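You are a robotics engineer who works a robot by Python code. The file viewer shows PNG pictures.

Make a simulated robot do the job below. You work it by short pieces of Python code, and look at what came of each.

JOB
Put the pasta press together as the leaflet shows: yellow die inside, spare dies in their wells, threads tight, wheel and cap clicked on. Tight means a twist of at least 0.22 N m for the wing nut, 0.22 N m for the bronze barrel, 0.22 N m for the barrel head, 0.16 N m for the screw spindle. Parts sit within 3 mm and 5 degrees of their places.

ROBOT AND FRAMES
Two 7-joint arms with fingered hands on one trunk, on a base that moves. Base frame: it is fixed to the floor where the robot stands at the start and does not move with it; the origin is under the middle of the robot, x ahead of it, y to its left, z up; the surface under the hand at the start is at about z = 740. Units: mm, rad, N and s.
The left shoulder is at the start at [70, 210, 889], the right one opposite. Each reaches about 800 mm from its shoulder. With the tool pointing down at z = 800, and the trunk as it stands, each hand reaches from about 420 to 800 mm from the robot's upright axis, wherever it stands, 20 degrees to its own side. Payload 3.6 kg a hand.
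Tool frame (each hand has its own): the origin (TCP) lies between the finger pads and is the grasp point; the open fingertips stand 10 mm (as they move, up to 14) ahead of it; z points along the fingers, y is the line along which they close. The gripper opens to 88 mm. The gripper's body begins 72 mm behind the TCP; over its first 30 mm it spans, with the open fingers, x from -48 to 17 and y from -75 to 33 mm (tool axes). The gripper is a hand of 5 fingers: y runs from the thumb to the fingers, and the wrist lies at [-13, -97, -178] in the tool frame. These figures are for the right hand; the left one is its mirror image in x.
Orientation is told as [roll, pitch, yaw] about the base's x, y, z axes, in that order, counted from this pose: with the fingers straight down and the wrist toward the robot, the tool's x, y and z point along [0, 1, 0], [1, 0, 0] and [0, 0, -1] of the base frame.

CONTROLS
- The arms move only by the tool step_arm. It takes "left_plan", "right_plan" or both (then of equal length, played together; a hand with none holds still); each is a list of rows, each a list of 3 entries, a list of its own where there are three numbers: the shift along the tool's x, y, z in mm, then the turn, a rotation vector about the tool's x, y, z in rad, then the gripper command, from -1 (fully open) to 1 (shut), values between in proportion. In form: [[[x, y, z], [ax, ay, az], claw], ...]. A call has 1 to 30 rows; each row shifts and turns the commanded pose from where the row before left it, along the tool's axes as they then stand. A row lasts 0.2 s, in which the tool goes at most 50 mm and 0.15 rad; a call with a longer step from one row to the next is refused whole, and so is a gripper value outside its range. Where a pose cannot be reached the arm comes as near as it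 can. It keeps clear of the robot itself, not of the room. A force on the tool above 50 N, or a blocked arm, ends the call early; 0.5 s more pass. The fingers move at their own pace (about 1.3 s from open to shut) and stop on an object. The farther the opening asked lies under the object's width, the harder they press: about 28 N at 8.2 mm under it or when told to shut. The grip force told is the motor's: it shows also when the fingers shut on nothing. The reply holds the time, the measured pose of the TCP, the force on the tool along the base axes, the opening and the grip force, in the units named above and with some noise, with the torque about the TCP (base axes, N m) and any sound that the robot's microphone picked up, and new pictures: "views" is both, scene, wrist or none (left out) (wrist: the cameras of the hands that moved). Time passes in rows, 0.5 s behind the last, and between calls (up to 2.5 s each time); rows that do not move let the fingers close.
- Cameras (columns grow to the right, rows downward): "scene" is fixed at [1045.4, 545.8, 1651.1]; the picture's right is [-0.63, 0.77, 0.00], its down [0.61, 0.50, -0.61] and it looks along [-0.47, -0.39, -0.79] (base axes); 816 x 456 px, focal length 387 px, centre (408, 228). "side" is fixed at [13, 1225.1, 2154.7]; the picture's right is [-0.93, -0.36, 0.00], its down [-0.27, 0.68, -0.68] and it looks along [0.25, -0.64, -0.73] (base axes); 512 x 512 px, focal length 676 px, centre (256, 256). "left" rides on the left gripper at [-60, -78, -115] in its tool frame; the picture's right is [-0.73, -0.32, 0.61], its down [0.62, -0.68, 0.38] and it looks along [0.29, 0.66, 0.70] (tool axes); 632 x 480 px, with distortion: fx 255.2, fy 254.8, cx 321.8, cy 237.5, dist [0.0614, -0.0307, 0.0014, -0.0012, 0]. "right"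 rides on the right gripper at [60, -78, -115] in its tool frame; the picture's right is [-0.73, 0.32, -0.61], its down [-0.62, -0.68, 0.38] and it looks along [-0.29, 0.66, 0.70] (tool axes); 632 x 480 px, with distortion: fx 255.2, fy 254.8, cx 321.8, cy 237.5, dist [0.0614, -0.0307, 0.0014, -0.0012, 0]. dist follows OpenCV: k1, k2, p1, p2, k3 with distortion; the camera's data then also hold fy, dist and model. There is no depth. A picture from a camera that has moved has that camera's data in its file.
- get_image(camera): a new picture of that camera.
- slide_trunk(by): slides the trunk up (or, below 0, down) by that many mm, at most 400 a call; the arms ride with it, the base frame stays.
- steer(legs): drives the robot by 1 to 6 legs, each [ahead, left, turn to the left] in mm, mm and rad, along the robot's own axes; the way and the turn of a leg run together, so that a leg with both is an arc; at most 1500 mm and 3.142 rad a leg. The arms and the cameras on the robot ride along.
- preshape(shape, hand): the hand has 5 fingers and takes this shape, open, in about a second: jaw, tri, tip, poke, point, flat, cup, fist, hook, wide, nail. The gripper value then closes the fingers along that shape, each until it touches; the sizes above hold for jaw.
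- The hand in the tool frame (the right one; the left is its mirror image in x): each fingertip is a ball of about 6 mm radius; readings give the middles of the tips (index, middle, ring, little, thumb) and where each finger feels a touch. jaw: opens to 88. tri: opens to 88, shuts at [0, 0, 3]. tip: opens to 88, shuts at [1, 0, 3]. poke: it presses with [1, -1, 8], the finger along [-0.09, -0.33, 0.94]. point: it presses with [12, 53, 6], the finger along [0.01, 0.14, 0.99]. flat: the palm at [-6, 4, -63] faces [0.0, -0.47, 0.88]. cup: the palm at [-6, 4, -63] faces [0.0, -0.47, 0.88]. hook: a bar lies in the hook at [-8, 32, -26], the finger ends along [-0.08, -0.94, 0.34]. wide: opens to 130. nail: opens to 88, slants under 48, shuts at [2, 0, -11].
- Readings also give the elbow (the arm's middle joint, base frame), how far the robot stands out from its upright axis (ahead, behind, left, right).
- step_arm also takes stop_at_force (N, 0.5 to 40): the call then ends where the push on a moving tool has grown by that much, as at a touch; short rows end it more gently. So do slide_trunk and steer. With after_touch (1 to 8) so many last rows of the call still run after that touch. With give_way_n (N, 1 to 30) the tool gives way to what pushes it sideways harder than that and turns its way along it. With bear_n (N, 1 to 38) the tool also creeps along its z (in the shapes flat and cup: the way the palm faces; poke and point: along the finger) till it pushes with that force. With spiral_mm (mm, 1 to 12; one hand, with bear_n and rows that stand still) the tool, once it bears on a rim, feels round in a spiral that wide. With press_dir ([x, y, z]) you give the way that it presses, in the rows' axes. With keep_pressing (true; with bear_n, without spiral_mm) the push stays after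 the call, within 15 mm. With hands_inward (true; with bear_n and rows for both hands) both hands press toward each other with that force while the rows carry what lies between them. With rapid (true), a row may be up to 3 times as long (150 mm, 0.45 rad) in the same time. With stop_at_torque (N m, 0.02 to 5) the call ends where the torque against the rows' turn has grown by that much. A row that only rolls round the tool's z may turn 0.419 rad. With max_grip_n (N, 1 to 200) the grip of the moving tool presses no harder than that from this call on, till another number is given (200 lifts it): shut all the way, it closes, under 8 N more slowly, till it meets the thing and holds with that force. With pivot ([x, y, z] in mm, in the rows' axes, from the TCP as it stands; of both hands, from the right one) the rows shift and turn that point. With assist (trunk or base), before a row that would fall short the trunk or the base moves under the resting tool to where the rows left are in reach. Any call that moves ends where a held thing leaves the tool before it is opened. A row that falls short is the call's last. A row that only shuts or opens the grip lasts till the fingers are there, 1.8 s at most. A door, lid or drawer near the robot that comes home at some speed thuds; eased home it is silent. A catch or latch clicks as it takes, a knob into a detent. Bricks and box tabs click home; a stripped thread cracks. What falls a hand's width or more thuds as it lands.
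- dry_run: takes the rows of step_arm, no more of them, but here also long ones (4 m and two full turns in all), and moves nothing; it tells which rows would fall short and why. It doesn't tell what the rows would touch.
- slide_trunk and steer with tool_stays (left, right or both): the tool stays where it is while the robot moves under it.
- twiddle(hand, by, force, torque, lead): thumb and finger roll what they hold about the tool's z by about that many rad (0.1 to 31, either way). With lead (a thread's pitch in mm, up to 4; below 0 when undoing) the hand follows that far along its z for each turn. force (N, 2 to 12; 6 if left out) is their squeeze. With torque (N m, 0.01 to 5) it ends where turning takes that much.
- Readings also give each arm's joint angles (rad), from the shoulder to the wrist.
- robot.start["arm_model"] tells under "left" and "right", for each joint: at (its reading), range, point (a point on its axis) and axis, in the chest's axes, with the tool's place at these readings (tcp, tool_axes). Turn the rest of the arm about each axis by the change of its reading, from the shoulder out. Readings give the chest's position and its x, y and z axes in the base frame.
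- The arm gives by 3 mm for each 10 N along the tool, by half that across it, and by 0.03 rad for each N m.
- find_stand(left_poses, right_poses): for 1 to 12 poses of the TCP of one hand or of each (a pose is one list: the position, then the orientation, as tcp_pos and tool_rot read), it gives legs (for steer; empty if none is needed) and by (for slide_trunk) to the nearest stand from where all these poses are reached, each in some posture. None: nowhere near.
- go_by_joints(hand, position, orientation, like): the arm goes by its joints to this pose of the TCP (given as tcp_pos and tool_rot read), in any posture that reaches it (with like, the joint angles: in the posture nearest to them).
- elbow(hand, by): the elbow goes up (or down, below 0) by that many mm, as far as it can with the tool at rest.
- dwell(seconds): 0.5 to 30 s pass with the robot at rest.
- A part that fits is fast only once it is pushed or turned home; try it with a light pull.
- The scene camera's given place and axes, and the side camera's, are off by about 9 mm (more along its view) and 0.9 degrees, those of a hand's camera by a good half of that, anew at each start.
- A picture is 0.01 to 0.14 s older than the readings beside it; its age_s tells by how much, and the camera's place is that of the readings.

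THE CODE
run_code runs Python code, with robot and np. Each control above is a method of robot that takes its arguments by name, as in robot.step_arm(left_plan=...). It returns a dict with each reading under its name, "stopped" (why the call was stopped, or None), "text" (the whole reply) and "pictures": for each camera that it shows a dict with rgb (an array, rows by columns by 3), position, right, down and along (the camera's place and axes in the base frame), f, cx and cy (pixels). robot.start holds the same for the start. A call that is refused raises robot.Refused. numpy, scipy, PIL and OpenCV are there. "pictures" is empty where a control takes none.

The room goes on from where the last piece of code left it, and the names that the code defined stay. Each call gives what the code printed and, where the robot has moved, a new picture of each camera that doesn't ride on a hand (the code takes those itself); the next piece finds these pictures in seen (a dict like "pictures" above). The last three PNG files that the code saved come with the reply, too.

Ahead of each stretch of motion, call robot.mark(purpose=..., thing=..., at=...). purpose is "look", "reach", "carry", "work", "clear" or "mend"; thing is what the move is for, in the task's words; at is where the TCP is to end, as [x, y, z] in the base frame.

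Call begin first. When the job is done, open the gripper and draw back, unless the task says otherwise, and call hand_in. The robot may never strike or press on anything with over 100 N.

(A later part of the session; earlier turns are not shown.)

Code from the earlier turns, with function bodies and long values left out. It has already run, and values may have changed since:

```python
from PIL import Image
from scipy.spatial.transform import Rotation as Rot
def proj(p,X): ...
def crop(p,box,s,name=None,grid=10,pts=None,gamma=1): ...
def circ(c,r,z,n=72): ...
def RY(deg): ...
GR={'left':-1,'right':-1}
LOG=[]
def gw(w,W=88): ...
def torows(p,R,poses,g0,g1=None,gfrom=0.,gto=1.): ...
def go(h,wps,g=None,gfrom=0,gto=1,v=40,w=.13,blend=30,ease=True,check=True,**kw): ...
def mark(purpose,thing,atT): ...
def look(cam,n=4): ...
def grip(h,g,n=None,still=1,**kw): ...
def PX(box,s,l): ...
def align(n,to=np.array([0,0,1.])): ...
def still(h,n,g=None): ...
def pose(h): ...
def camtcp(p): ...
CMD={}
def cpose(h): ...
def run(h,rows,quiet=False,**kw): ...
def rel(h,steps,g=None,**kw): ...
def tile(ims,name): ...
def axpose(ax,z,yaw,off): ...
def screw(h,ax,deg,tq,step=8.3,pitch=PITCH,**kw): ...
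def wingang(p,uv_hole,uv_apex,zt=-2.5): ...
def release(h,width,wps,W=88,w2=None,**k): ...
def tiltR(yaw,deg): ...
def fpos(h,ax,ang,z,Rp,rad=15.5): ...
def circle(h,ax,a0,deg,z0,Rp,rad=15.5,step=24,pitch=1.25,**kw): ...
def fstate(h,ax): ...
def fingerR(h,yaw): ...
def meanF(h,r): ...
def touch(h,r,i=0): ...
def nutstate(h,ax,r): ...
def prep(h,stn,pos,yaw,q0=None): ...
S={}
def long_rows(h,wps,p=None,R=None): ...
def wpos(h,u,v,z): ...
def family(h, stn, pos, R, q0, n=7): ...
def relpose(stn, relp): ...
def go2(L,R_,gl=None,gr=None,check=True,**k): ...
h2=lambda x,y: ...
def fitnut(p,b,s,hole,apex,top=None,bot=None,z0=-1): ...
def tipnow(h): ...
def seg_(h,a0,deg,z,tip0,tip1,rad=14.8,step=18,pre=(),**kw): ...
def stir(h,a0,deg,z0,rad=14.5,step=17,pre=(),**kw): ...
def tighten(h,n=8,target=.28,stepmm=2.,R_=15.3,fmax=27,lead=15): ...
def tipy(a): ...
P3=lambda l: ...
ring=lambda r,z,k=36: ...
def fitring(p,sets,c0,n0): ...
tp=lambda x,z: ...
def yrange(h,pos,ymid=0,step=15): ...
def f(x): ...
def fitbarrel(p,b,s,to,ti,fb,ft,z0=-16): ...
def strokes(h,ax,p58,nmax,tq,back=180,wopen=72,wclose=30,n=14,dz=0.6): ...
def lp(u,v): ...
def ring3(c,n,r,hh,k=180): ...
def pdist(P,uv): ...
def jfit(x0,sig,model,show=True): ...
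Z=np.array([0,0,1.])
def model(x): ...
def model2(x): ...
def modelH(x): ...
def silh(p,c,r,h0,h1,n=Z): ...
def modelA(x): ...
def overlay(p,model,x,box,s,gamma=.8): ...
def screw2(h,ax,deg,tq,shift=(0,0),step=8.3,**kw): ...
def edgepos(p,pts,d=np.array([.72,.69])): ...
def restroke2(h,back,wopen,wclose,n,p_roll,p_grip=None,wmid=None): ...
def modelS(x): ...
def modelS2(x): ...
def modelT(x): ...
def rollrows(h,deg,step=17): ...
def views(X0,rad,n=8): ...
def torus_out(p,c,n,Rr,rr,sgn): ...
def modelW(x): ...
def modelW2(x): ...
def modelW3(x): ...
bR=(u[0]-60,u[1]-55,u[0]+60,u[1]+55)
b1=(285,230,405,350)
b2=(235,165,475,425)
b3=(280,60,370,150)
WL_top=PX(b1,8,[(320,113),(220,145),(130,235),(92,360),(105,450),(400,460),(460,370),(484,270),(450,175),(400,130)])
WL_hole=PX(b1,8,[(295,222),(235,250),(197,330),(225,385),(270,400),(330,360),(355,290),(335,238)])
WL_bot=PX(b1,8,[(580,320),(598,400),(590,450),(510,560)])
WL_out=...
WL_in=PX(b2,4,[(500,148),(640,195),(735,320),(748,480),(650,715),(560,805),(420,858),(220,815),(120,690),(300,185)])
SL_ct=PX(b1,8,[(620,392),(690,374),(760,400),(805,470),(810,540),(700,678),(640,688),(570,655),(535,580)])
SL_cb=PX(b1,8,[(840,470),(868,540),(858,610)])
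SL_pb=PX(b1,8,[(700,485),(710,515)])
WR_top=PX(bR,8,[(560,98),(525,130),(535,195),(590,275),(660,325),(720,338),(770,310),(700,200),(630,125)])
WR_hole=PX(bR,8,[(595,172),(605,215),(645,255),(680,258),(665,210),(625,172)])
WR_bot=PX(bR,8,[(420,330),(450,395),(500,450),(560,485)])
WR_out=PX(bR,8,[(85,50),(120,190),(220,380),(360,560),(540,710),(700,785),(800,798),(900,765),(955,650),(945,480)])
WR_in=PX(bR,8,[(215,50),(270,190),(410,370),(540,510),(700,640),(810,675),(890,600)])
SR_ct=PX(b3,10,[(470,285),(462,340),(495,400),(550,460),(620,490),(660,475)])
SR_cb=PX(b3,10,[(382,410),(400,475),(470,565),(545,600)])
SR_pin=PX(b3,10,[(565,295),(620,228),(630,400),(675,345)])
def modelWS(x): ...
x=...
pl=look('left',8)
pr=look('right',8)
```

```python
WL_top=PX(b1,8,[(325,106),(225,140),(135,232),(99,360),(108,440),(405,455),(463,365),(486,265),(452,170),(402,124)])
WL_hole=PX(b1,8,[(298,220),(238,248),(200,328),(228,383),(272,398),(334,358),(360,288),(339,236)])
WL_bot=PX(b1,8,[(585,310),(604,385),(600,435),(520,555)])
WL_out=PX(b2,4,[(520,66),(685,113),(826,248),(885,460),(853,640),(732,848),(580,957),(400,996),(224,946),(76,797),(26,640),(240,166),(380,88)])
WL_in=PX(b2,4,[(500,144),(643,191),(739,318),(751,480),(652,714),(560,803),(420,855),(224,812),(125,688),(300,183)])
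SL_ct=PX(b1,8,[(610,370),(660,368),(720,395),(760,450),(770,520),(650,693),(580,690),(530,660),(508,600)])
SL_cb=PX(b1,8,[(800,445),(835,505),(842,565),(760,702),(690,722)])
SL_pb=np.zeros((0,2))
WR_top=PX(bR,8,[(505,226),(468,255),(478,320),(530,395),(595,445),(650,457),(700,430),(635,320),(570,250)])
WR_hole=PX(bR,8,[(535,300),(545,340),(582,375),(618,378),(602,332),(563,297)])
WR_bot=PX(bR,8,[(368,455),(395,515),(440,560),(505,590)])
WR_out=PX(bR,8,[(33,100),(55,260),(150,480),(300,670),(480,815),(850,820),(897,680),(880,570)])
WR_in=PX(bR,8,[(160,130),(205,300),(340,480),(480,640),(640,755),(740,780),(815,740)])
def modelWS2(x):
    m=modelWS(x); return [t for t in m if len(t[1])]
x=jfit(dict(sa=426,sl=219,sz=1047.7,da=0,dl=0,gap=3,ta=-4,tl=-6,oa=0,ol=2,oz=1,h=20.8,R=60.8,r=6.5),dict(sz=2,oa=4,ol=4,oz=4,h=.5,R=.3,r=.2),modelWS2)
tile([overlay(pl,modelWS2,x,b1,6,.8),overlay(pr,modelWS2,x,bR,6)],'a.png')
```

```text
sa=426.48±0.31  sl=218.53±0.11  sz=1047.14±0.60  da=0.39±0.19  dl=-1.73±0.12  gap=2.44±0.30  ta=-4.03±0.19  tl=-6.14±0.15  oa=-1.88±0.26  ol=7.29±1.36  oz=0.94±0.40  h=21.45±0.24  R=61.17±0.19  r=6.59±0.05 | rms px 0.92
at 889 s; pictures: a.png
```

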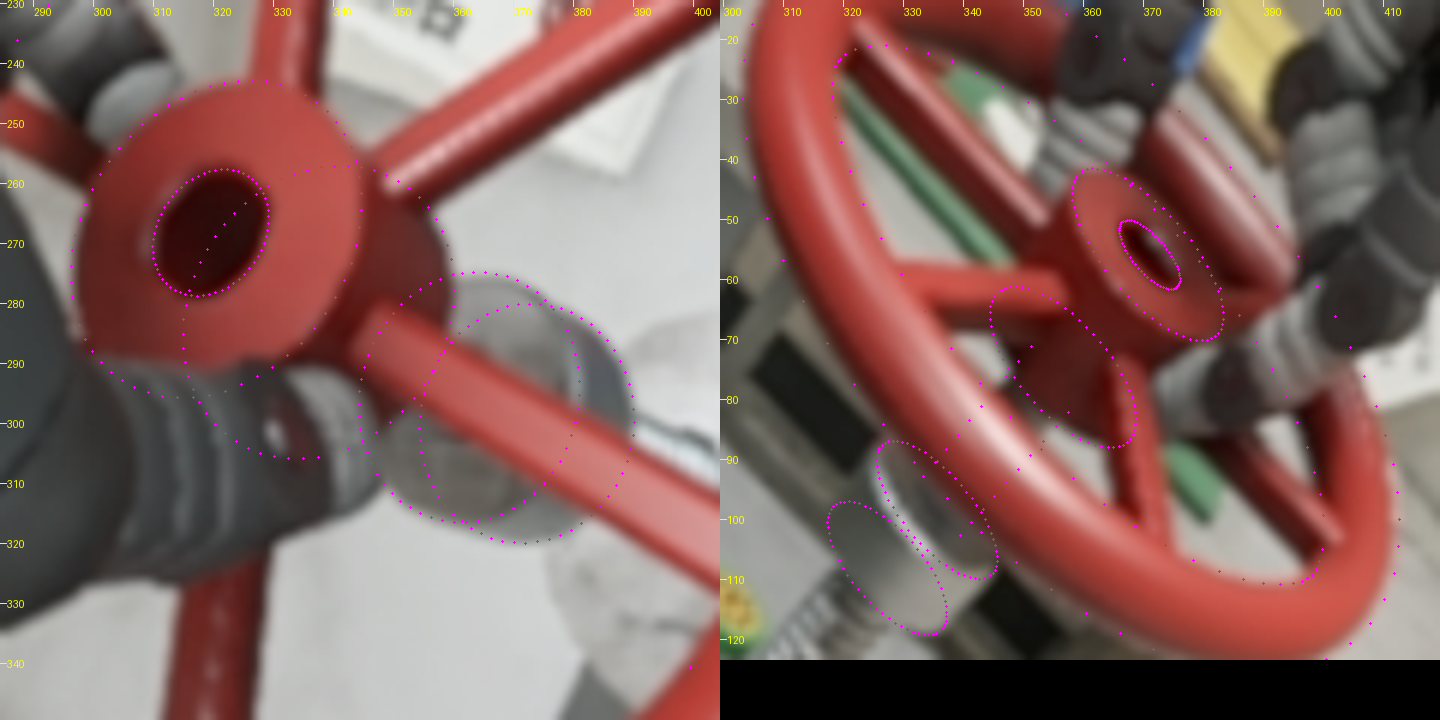

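```python
p,R=pose('left'); CMD.pop('left',None); R_up=R.copy()
nW=np.array([np.tan(np.radians(-3.7)),np.tan(np.radians(-5.7)),1]); nW/=np.linalg.norm(nW); A=align(nW)
pc,_=camtcp(pl); bot=np.array([x['sa']+x['da'],x['sl']+x['dl'],x['sz']+31.07+x['gap']])-pc+p
print(bot-p)
p1=bot+A@(p-bot)+[-.4,1.7,0]; R1=A@R
Rh=Rot.from_rotvec(Rot.from_matrix(A).as_rotvec()*.6).as_matrix()
poses=[(p+(p1-p)*.6,Rh@R),(p1,R1)]+[(p1+[0,0,-d],R1) for d in (1.5,3,5,7,10,13,16)]
rows=torows(p,R,poses,GR['left']); print(robot.dry_run(left_plan=rows)['text'][:100])
r=run('left',rows,stop_at_force=4)
pl=look('left',6); pr=look('right',6)
tile([crop(pl,b2,3,gamma=.8,grid=20),crop(pr,bR,7,gamma=.7)],'a.png')
```

```text
[  2.74  -0.52 -18.98]
every row is in reach
left fingertips at the last pose, as now bent (base frame): [[488.0, 37.0, 108
left: p=[ 425.2  221.3 1082.2] yaw=-32.2 tilt=[-3.7 -5.6] w=23.9 gf=23.7 F=[-1.5 -2.4 -0.8] T=[0.011, 0.026, 0.03] elb=[ 250.  572. 1238.] q=[2.302, 0.52, -1.763, 1.845, 1.848, -1.04, 0.838]
   >> None ['left_touch: [[-0.3, 15.4, 2.2], -, -, -, [-0.4, -17.7, 2.6]]', 'left zturn: [1.396, -1.571]']
at 892 s; pictures: scene, side, a.png
```

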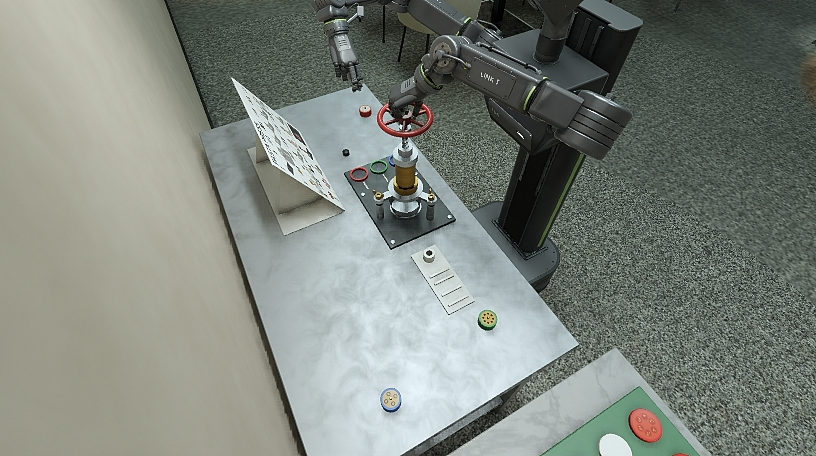

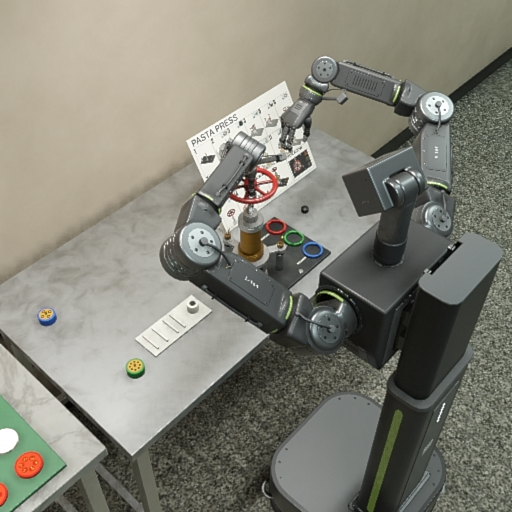

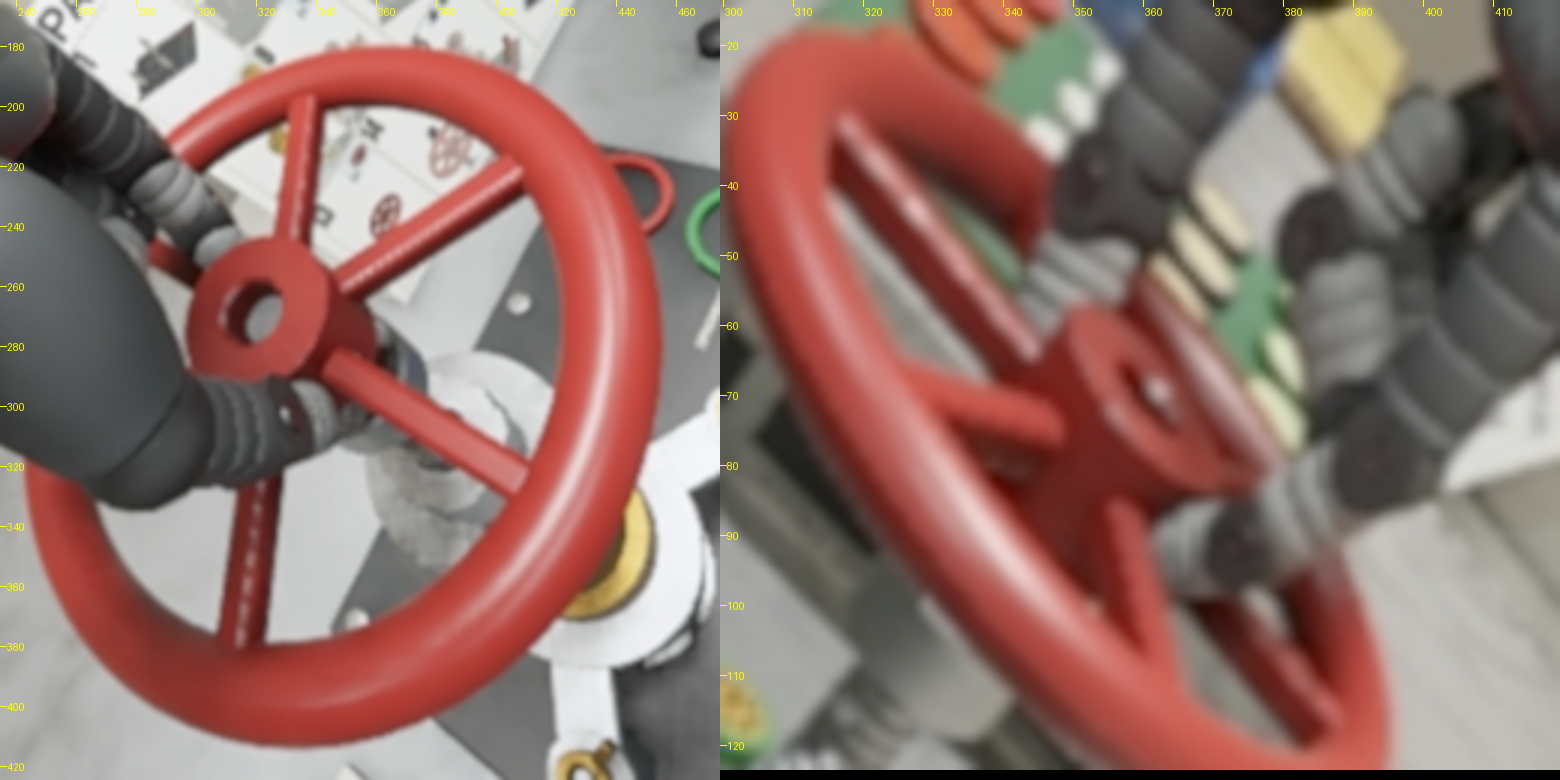

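```python
p,R=cpose('left'); mark('work','red wheel',[p[0],p[1],1066])
rv=Rot.from_matrix(RY(-32)@R.T).as_rotvec(); poses=[]
for k in range(1,5): poses.append((p+np.array([-.6,-1.0,-12])*k/4,Rot.from_rotvec(rv*k/4).as_matrix()@R))
for d in range(2,17,2): poses.append((poses[3][0]+[0,0,-d],RY(-32)))
r=run('left',torows(p,R,poses,GR['left']),stop_at_force=22); print(S['left_fingertips'])
pl=look('left',6); pr=look('right',6)
tile([crop(pl,b2,3,gamma=.8,grid=20),crop(pr,(290,30,400,140),7,gamma=.7)],'a.png')
```

```text
left: p=[ 425.3  221.3 1066.1] yaw=-31.9 tilt=[ 0.2 -0.2] w=24.5 gf=23.6 F=[-1.1 -1.9  2.2] T=[0.0, 0.054, -0.03] elb=[ 248.  559. 1245.] q=[2.339, 0.471, -1.812, 1.887, 1.761, -1.049, 0.89]
   >> stopped in row 12 (left hand): the force on the tool changed by as much as was asked; the commanded pose now lies on the row's line, as far along as the tool got ['left_touch: [[0.9, 14.5, 2.9], -, -, -, [-0.1, -16.6, 1.5]]', 'left zturn: [1.571, -1.571]', 'heard: snap', "stopped in row 12 (left hand): the force on the tool changed by as much as was asked; the commanded pose now lies on the row's line, as far along as the tool got"]
[[-0.4, 17.2, 1.9], [6.9, -1.9, -48.6], [21.2, -3.5, -54.9], [30.9, -5.3, -59.4], [-0.3, -20.0, 1.7]]
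at 895 s; pictures: scene, side, a.png
```

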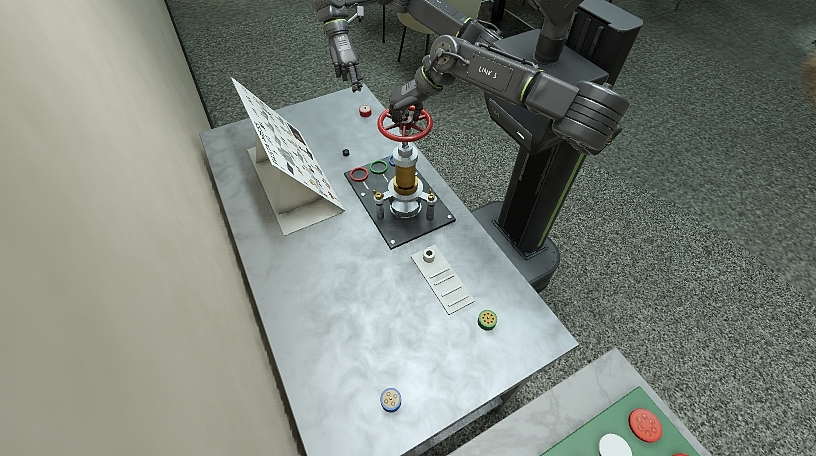

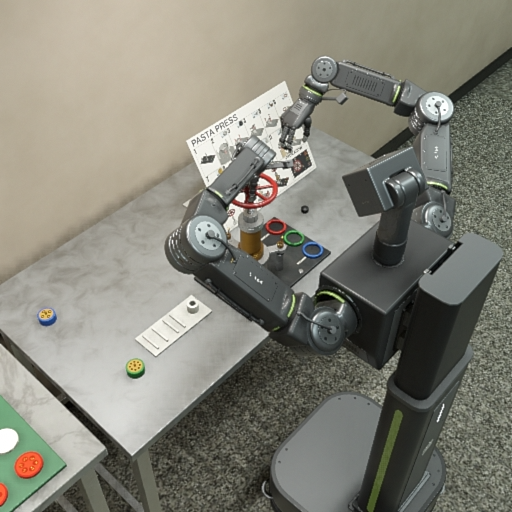

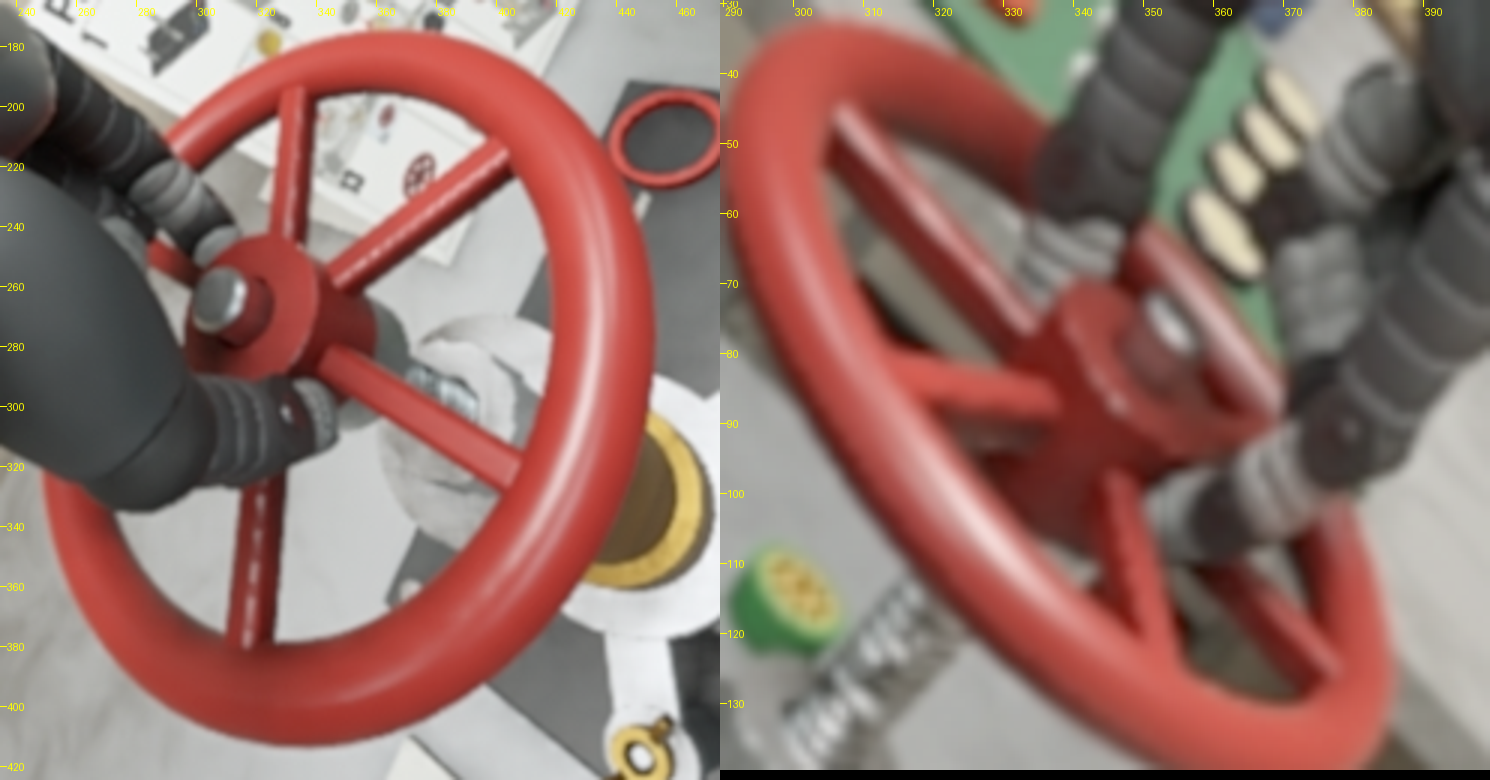

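```python
r=rel('left',[(-.2,-.4,d) for d in (1.5,3,4.5,6,7.5,9)],stop_at_force=8)
pr2=look('right',6)
tile([crop(q,(290,30,400,140),6,gamma=.7) for q in (pr,pr2)],'a.png')
res=views((490.3,-92.9,750),15)
good=[]
for a,i,t,c in res:
    im=np.asarray(LOG[i]['rgb']).astype(int); sub=im[max(0,c[1]-a):c[1]+a,max(0,c[0]-a):c[0]+a]
    if .03<(sub.mean(2)<70).mean()<.3: good.append((a,i,t,c))
print(good[:8]); ims=[]
for a,i,t,c in good[:5]:
    s=int(a*.9); ims.append(crop(LOG[i],(c[0]-s,c[1]-s,c[0]+s,c[1]+s),10,grid=10,gamma=.6).resize((340,340),Image.LANCZOS))
tile(ims,'b.png')
```

```text
left: p=[ 425.4  221.5 1067.1] yaw=-32.1 tilt=[-0.  -0.1] w=23.9 gf=23.6 F=[-1.5 -1.6 -2.9] T=[-0.056, -0.022, -0.08] elb=[ 248.  559. 1245.] q=[2.335, 0.475, -1.805, 1.885, 1.768, -1.054, 0.883]
   >> stopped in row 6 (left hand): the force on the tool changed by as much as was asked; the commanded pose now lies on the row's line, as far along as the tool got ['left_touch: [[0.9, 14.6, 3.6], -, -, -, [0.4, -16.8, 2.0]]', 'left zturn: [1.571, -1.571]', "stopped in row 6 (left hand): the force on the tool changed by as much as was asked; the commanded pose now lies on the row's line, as far along as the tool got"]
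[(38, 165, 662.5, array([230,  45])), (33, 164, 659.5, array([209, 106])), (29, 199, 785.1, array([160, 422])), (29, 201, 787.0, array([160, 422])), (29, 203, 788.5, array([160, 422])), (29, 205, 791.5, array([160, 421])), (29, 207, 794.3, array([160, 421])), (29, 208, 795.8, array([159, 421]))]
at 896 s; pictures: scene, side, a.png, b.png
```

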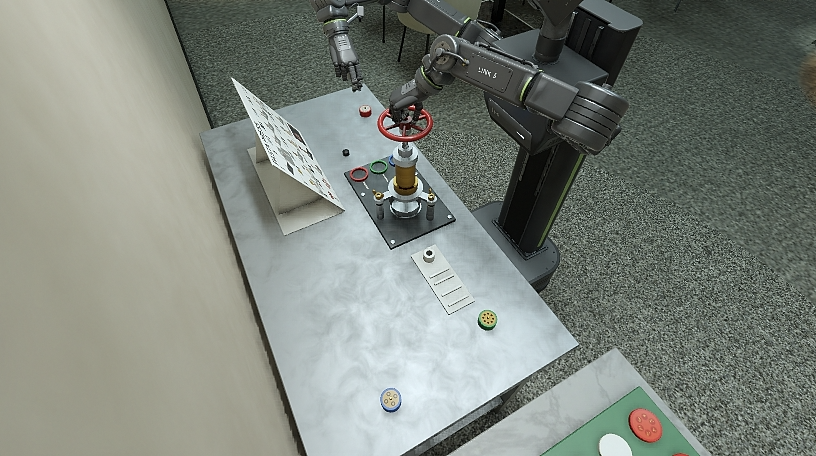

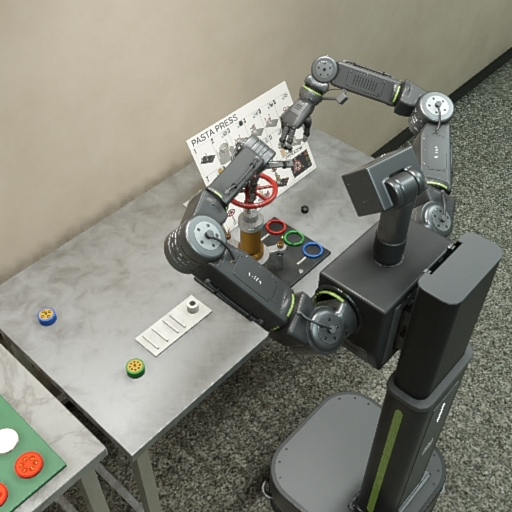

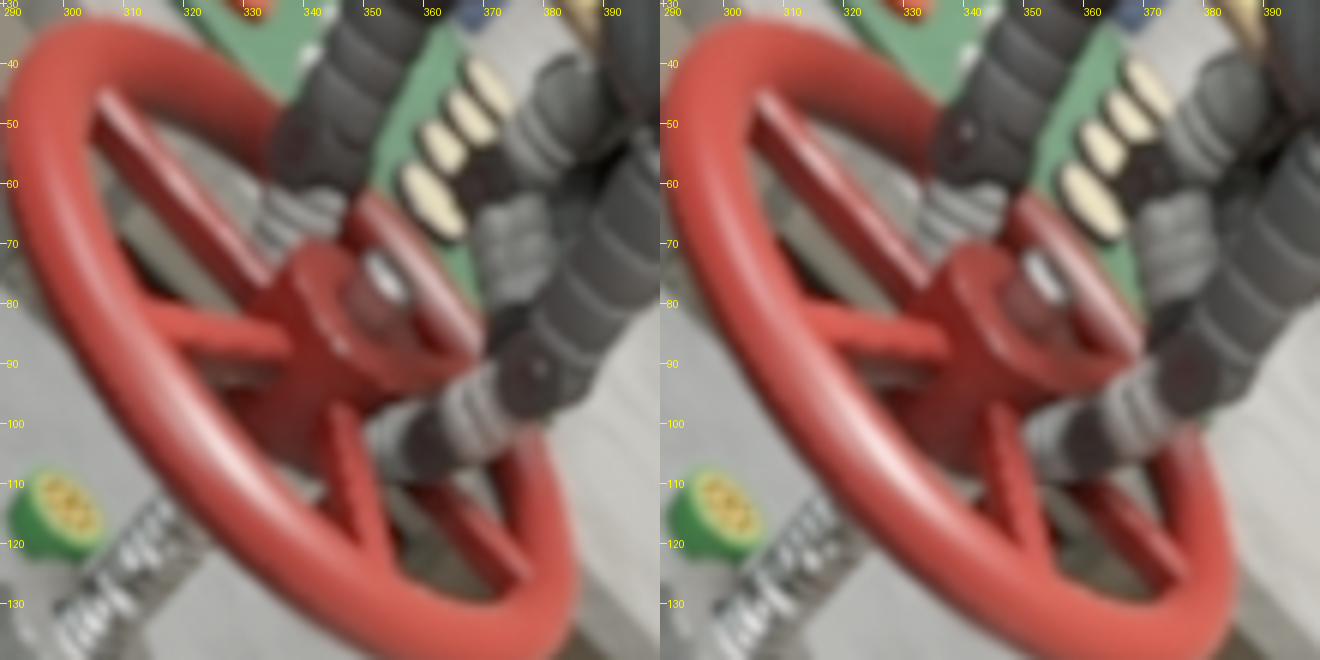

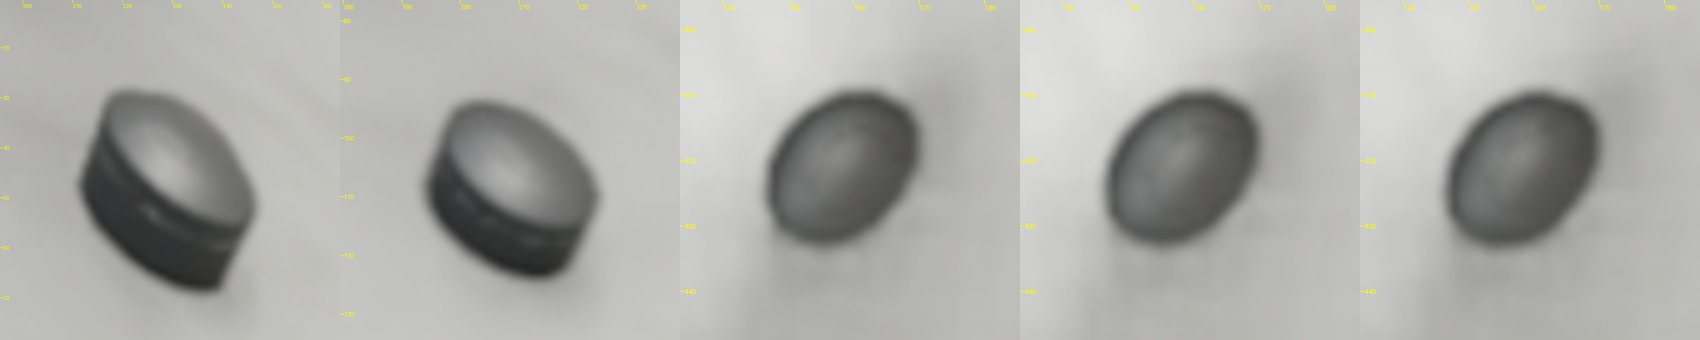

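```python
crop(LOG[165],(205,20,255,75),16,'a.png',gamma=.6,grid=5)
```

```text
at 896 s; pictures: a.png
```

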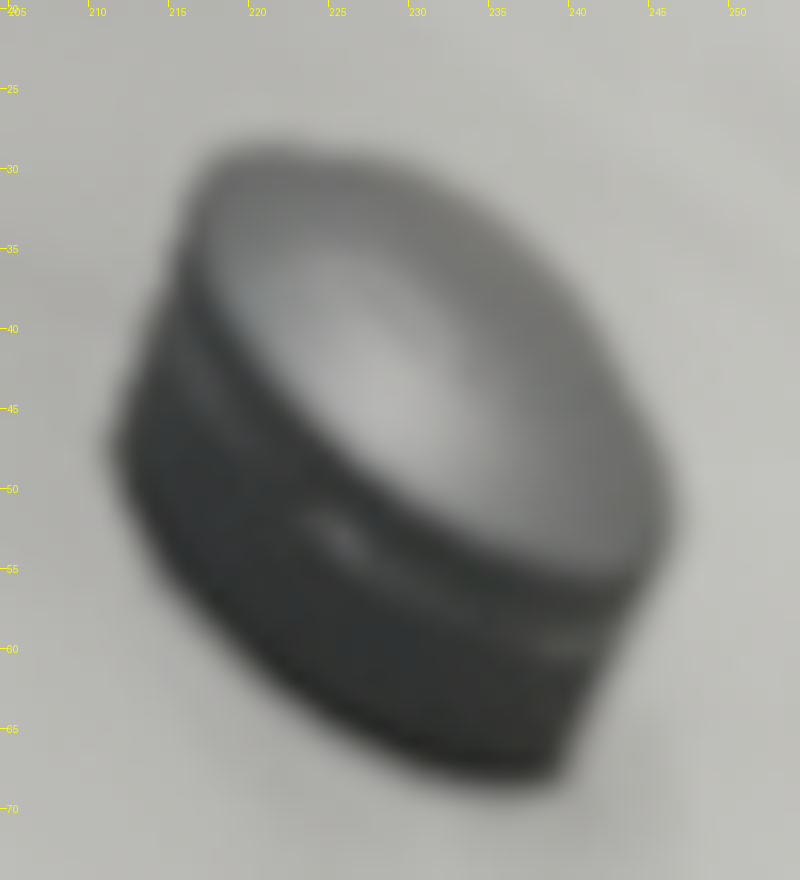

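```python
q=LOG[165]; b=(205,20,255,75)
c_top=PX(b,16,[(240,143),(195,180),(195,250),(260,370),(370,485),(500,560),(610,582),(675,520),(655,440)])
c_bot=PX(b,16,[(105,450),(160,580),(270,695),(400,775),(500,797),(555,785)])
def modelC(x):
    c=np.array([x['a'],x['l'],x['z']]); return [(q,c_bot,ring3(c,Z,x['r'],0)),(q,c_top,ring3(c,Z,x['r'],x['h']))]
xC=jfit(dict(a=490,l=-93,z=739.5,r=11.5,h=13),dict(z=.1),modelC)
print(robot.dry_run(left_plan=long_rows('left',[((425,221,1110),-32),((425,420,1125),-90)]))['text'][:200])
for y in (45,60):
    print(robot.dry_run(right_plan=long_rows('right',[((490,-93,800),y),((490,-93,750),y),((480,-60,1000),y),((425,220,1125),y),((425,220,1075),y)]))['text'][:300])
```

```text
a=491.48±0.21  l=-91.50±0.32  z=739.50±0.10  r=11.84±0.12  h=12.34±0.21 | rms px 0.18
every row is in reach
left fingertips at the last pose, as now bent (base frame): [[541.0, 219.0, 1123.0], [555.0, 234.0, 1175.0], [568.0, 231.0, 1181.0], [578.0, 228.0, 1186.0], [555.0, 254.0, 1124.0
every row is in reach
right fingertips at the last pose, as now bent (base frame): [[499.0, 67.0, 1071.0], [506.0, 54.0, 1072.0], [479.0, 28.0, 1122.0], [482.0, 19.0, 1127.0], [450.0, 38.0, 1073.0]]
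every row is in reach
right fingertips at the last pose, as now bent (base frame): [[494.0, 72.0, 1071.0], [504.0, 62.0, 1072.0], [485.0, 29.0, 1122.0], [489.0, 22.0, 1127.0], [454.0, 32.0, 1073.0]]
at 896 s; pictures: scene, side
```

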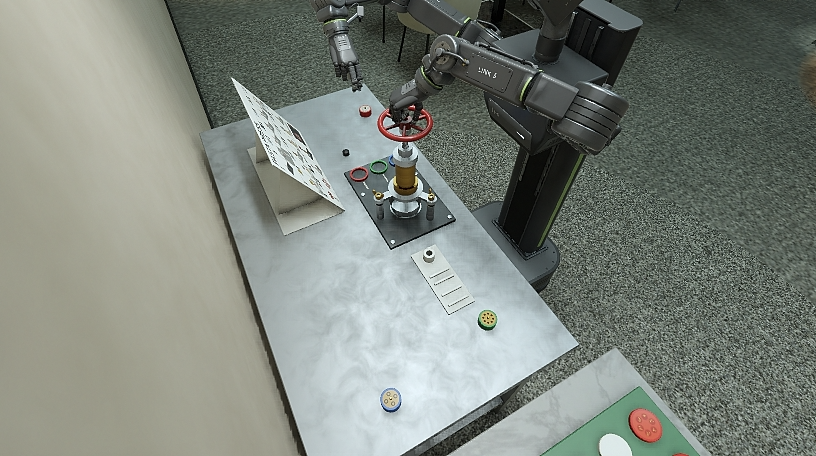

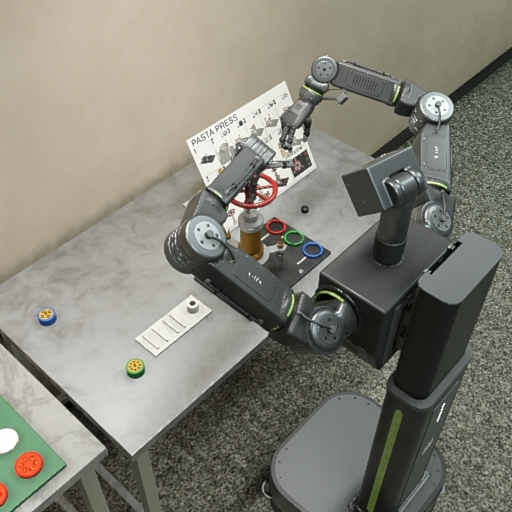

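```python
p,R=cpose('left')
mark('clear','red wheel',[425,405,1112])
r=run('left',still('left',1,gw(46)),quiet=True)
mark('reach','black cap',[490,-93.5,785])
r=go2([((p[0],p[1],1112),-32),((425,405,1112),-88)],[((488,-90,860),58),((489.8,-93.6,785),55)],gl=gw(60),gr=gw(42),blend=22,v=36)
pr=look('right',6)
crop(pr,(240,240,340,340),8,'a.png',gamma=.7,pts=np.r_[proj(pr,circ((491,-92),11.8,739.5,24)),proj(pr,circ((491,-92),11.8,751.8,24))])
```

```text
left: p=[ 423.9  404.5 1113.2] yaw=-87.6 tilt=[0.4 0.2] w=57.0 gf=0.0 F=[-0.1  0.2 -0.5] T=[-0.019, -0.007, 0.01] elb=[ 199.  663. 1192.] q=[2.318, 0.864, -1.854, 1.576, 2.508, -1.408, -0.796]
   >> None ['left zturn: [0.0, -2.443]', 'right zturn: [0.349, -1.047]']
right: p=[488.1 -95.9 785.1] yaw=55.0 tilt=[-0.1  0.2] w=42.2 gf=0.2 F=[0.6 0.4 0.8] T=[0.024, 0.02, 0.01] elb=[ 175. -254. 1061.] q=[1.775, 1.208, -2.114, 1.599, 2.169, -0.73, -0.904]
   >> None ['left zturn: [0.0, -2.443]', 'right zturn: [0.349, -1.047]']
at 901 s; pictures: scene, side, a.png
```

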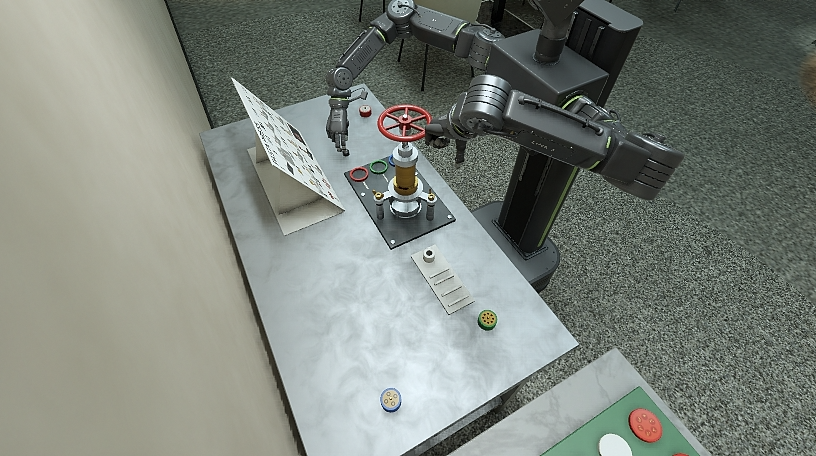

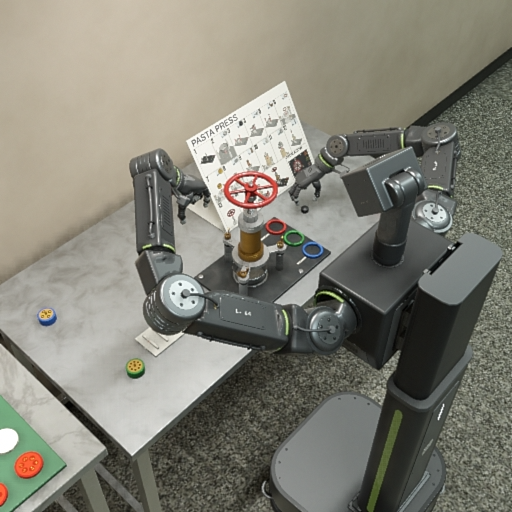

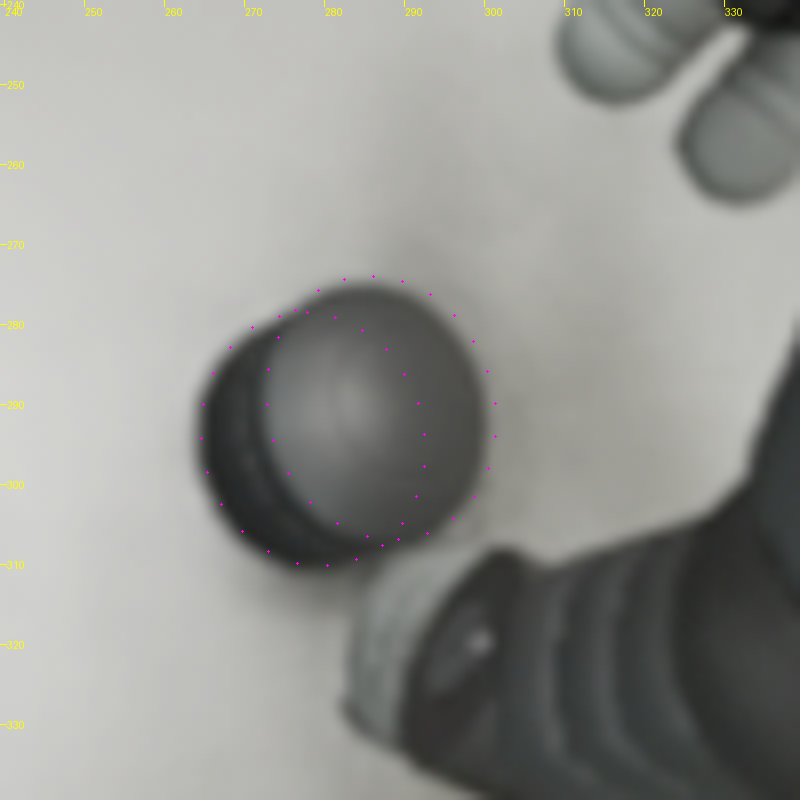

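```python
pc,Rc=camtcp(pr); p,R=pose('right'); CMD.pop('right',None)
d=np.array([490.9,-92.8,0])-pc-Rc[:,1]*1.5; d[2]=750.6-pc[2]; print(pc,d)
mark('reach','black cap',p+d)
r=go('right',[(p+[d[0],d[1],-14],55),(p+d,55)],g=gw(36),v=14,blend=6)
r=grip('right',gw(2),14,still=3)
pr=look('right',6); pC0=pr
crop(pr,(260,225,360,325),8,'a.png',gamma=.7)
```

```text
[488.51 -95.24 785.22] [  1.53   1.21 -34.62]
right: p=[489.8 -92.3 751.3] yaw=55.0 tilt=[0.2 0.1] w=36.3 gf=0.0 F=[0.1 0.4 0. ] T=[-0.009, -0.004, 0.02] elb=[ 185. -250. 1049.] q=[1.672, 1.175, -2.096, 1.562, 2.19, -0.654, -0.96]
   >> None ['right zturn: [0.175, -1.047]']
right: p=[490.  -92.2 751.2] yaw=55.0 tilt=[0.2 0.1] w=13.4 gf=9.8 F=[-0.4 -0.5 -0.2] T=[0.011, -0.028, -0.03] elb=[ 185. -250. 1049.] q=[1.672, 1.175, -2.096, 1.562, 2.19, -0.654, -0.96]
   >> None ['right_mean force: [-0.07, -0.11, 0.13]', 'right_touch: [[6.3, 8.2, 3.3], [-5.3, 8.9, 1.8], -, -, [0.2, -12.2, 2.5]]', 'right zturn: [0.175, -1.047]']
   tips [[8.3, 11.4, 4.1], [-6.2, 13.1, 3.3], [-20.9, -5.4, -50.3], [-30.0, -6.3, -55.9], [-0.2, -15.8, 1.7]]
at 905 s; pictures: scene, side, a.png
```

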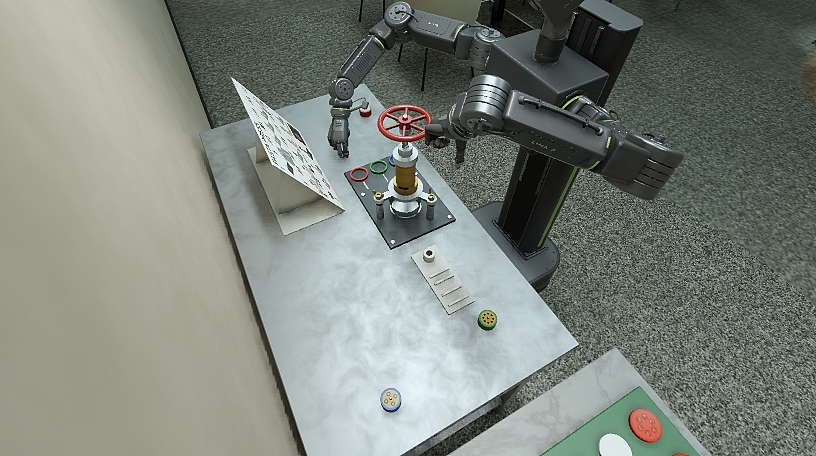

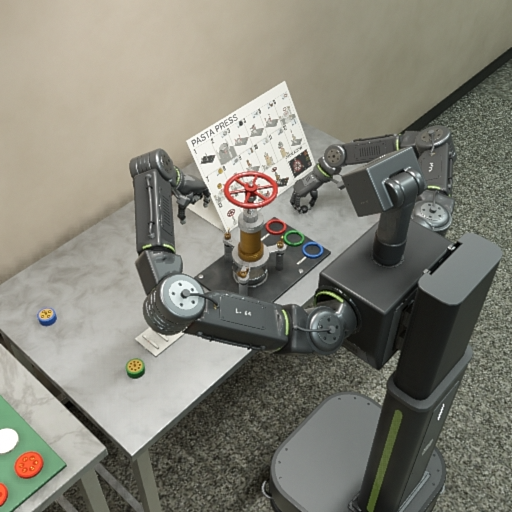

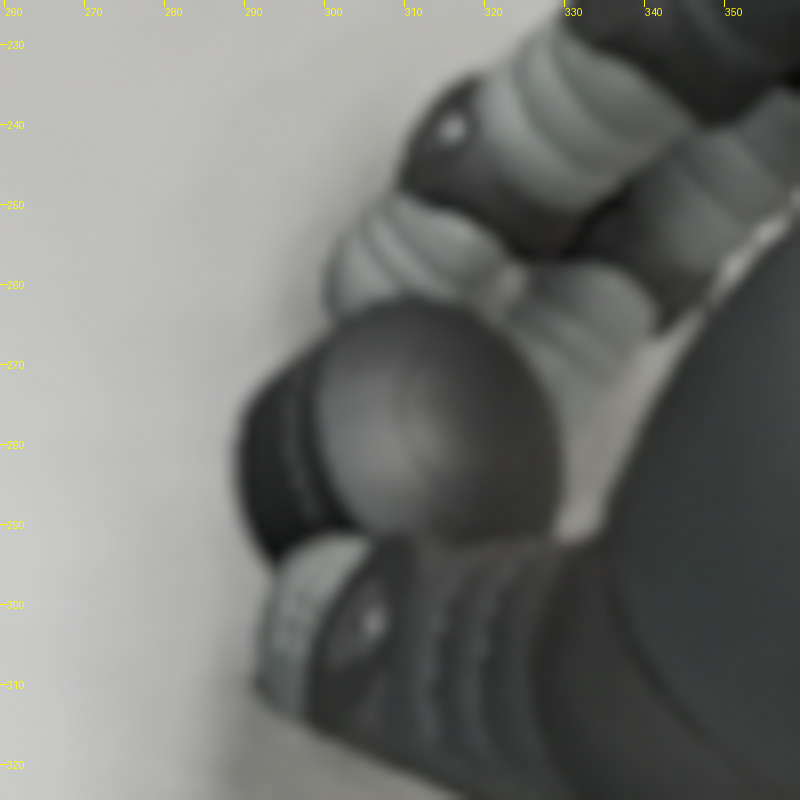

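```python
mark('carry','black cap',[424,219,1082])
r=go('right',[((490,-92,810),55),((465,20,1105),55),((424.5,219,1116),55),((424.5,219,1101),55)],blend=40,v=42)
pr=look('right',8); pl=look('left',8)
bR=(245,240,345,340); crop(pr,bR,9,'a.png',gamma=.6)
u=proj(pl,[425,219,1082])[0].astype(int); print(u); bL=(u[0]-35,u[1]-35,u[0]+35,u[1]+35); crop(pl,bL,13,'b.png',gamma=.6,grid=5)
```

```text
right: p=[ 426.2  222.5 1100.5] yaw=55.0 tilt=[ 0.  -0.1] w=12.5 gf=14.4 F=[-0.4  0.6 -0.6] T=[-0.019, -0.007, -0.03] elb=[ 228. -119. 1251.] q=[2.41, 0.565, -1.887, 1.777, 2.159, -0.974, 0.195]
   >> None ['right_touch: [[5.2, 10.3, 3.1], [-6.2, 10.9, 3.1], -, -, [-1.0, -11.5, 2.4]]', 'right zturn: [1.92, -1.047]']
[289 147]
at 910 s; pictures: scene, side, a.png, b.png
```

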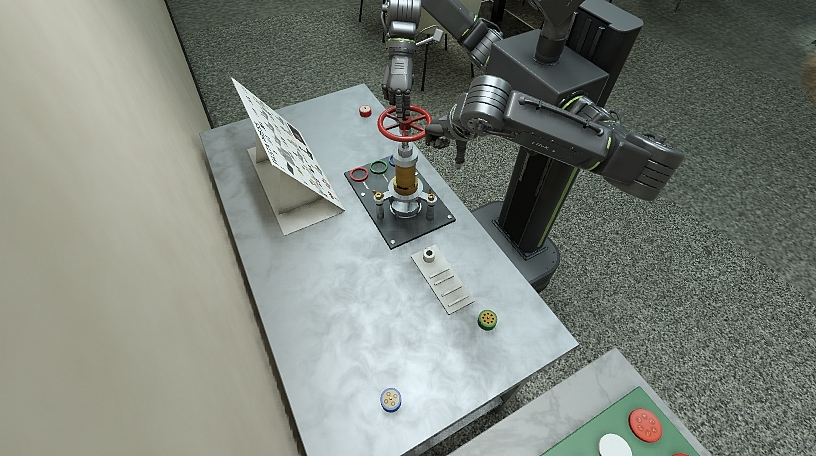

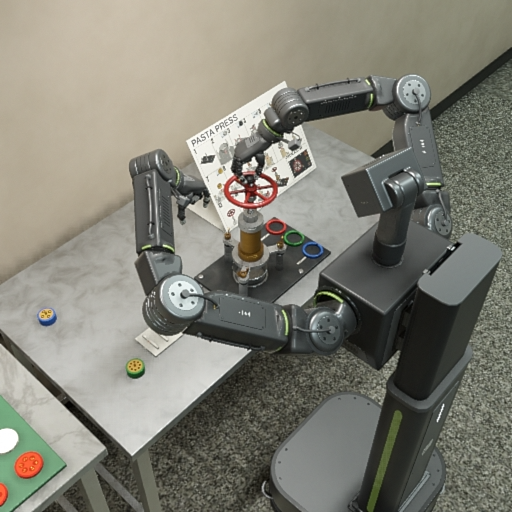

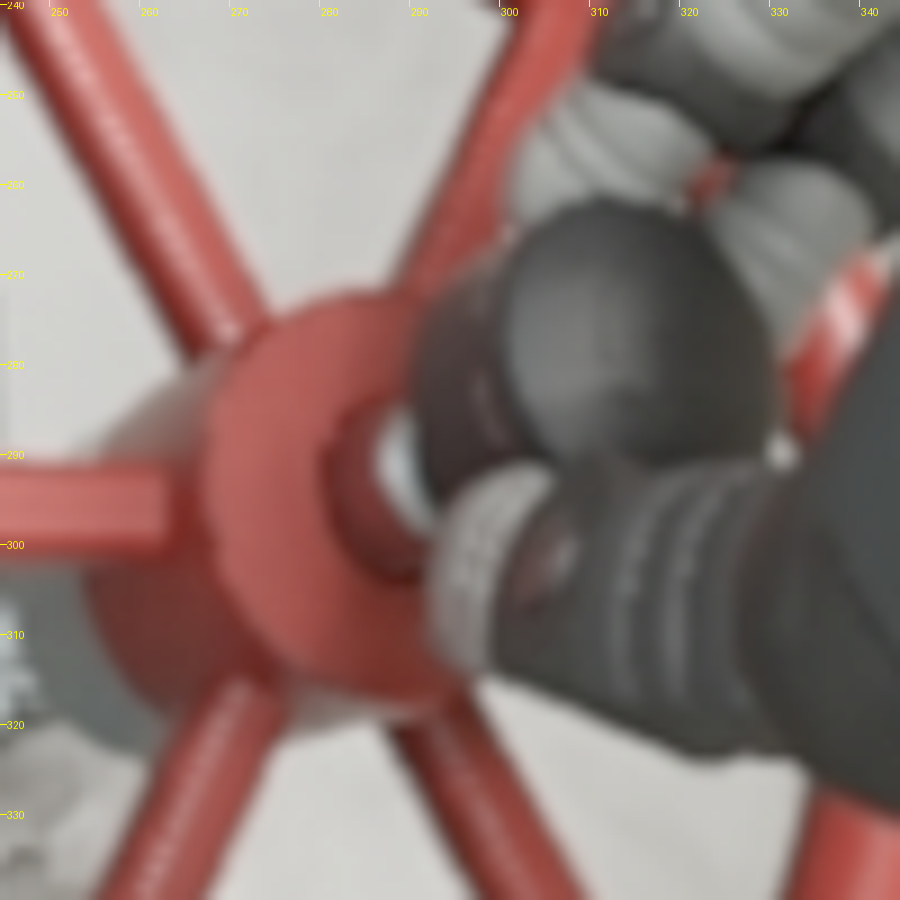

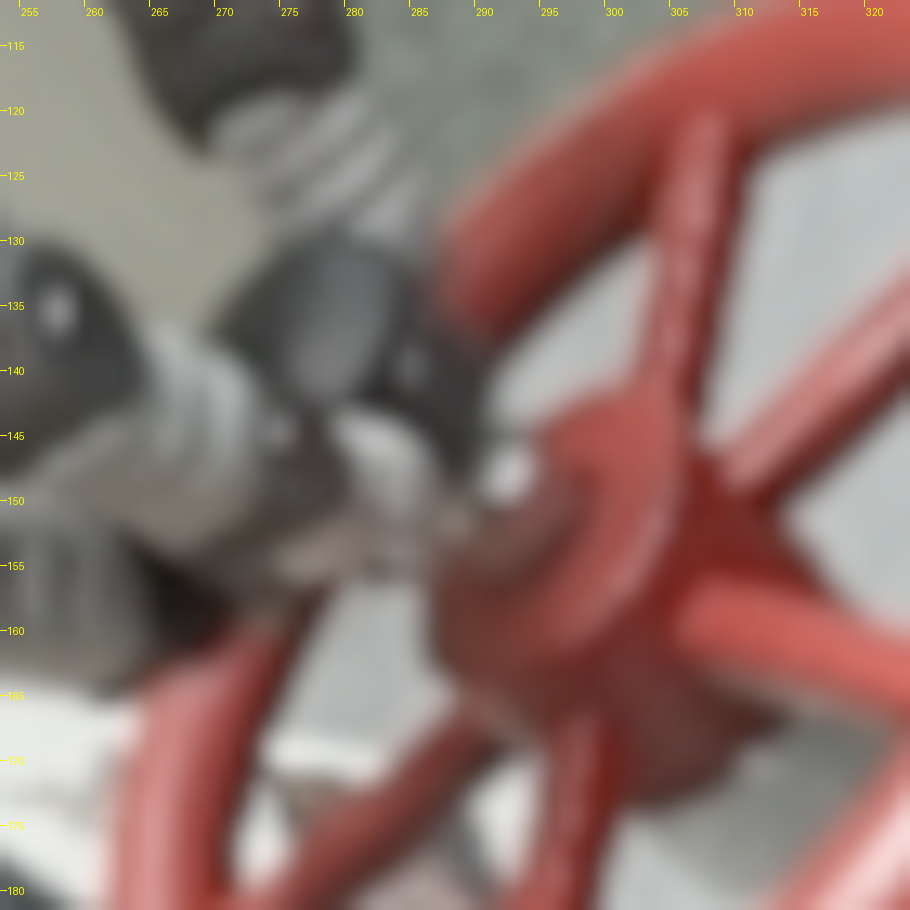

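```python
CR_top=PX(bR,9,[(600,197),(540,222),(502,300),(508,390),(545,455),(680,218),(745,285),(780,370),(772,435)])
CR_bot=PX(bR,9,[(445,285),(415,340),(409,410),(432,490)])
HR_top=PX(bR,9,[(370,287),(290,305),(228,375),(203,470),(222,575),(275,660),(360,710),(420,712)])
HR_bot=PX(bR,9,[(78,570),(100,650),(160,720)])
PR_b=PX(bR,9,[(350,405),(320,465),(340,540),(400,585)])
PR_t=PX(bR,9,[(392,410),(375,455),(395,510),(425,535)])
CL_top=PX(bL,13,[(340,235),(385,262),(390,320),(355,385)])
CL_bot=PX(bL,13,[(492,375),(488,430),(462,485)])
HL_top2=PX(bL,13,[(560,412),(620,385),(670,410),(682,480),(645,570),(570,650),(490,690),(435,665),(422,600)])
HL_bot2=PX(bL,13,[(760,745),(700,795),(640,812)])
PL_b=PX(bL,13,[(585,490),(575,545),(530,585),(485,595)])
def modelCP(x):
    ch=np.array([x['ha'],x['hl'],x['hz']]); cc=ch+[x['da'],x['dl'],x['hp']+x['gap']]; n=np.array([np.radians(x['ta']),np.radians(x['tl']),1]); o=np.array([x['oa'],x['ol'],x['oz']])
    return [(pr,CR_top,ring3(cc,n,x['r'],x['h'])),(pr,CR_bot,ring3(cc,n,x['r'],0)),(pr,HR_top,ring3(ch,Z,16.1,0)),(pr,HR_bot,ring3(ch,Z,16.1,-20.8)),(pr,PR_b,ring3(ch,Z,6.3,0)),(pr,PR_t,ring3(ch,Z,5.7,x['hp'])),
            (pl,CL_top,ring3(cc+o,n,x['r'],x['h'])),(pl,CL_bot,ring3(cc+o,n,x['r'],0)),(pl,HL_top2,ring3(ch+o,Z,16.1,0)),(pl,HL_bot2,ring3(ch+o,Z,16.1,-20.8)),(pl,PL_b,ring3(ch+o,Z,6.3,0))]
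x=jfit(dict(ha=425,hl=221,hz=1069,da=0,dl=0,gap=10,hp=10,ta=0,tl=0,oa=0,ol=-3,oz=-1,r=11.84,h=12.3),dict(hz=2,hp=1,ta=1.5,tl=1.5,oa=4,ol=4,oz=4,r=.15,h=.3),modelCP)
tile([overlay(pr,modelCP,x,bR,7,.6),overlay(pl,modelCP,x,bL,10,.6)],'a.png')
```

```text
ha=426.18±0.48  hl=221.35±0.20  hz=1071.70±0.91  da=2.93±0.34  dl=2.09±0.26  gap=9.37±0.50  hp=7.72±0.38  ta=-1.06±0.82  tl=2.47±0.99  oa=0.01±0.67  ol=-8.30±2.20  oz=-2.83±1.40  r=11.81±0.12  h=12.39±0.23 | rms px 0.42
at 910 s; pictures: a.png
```

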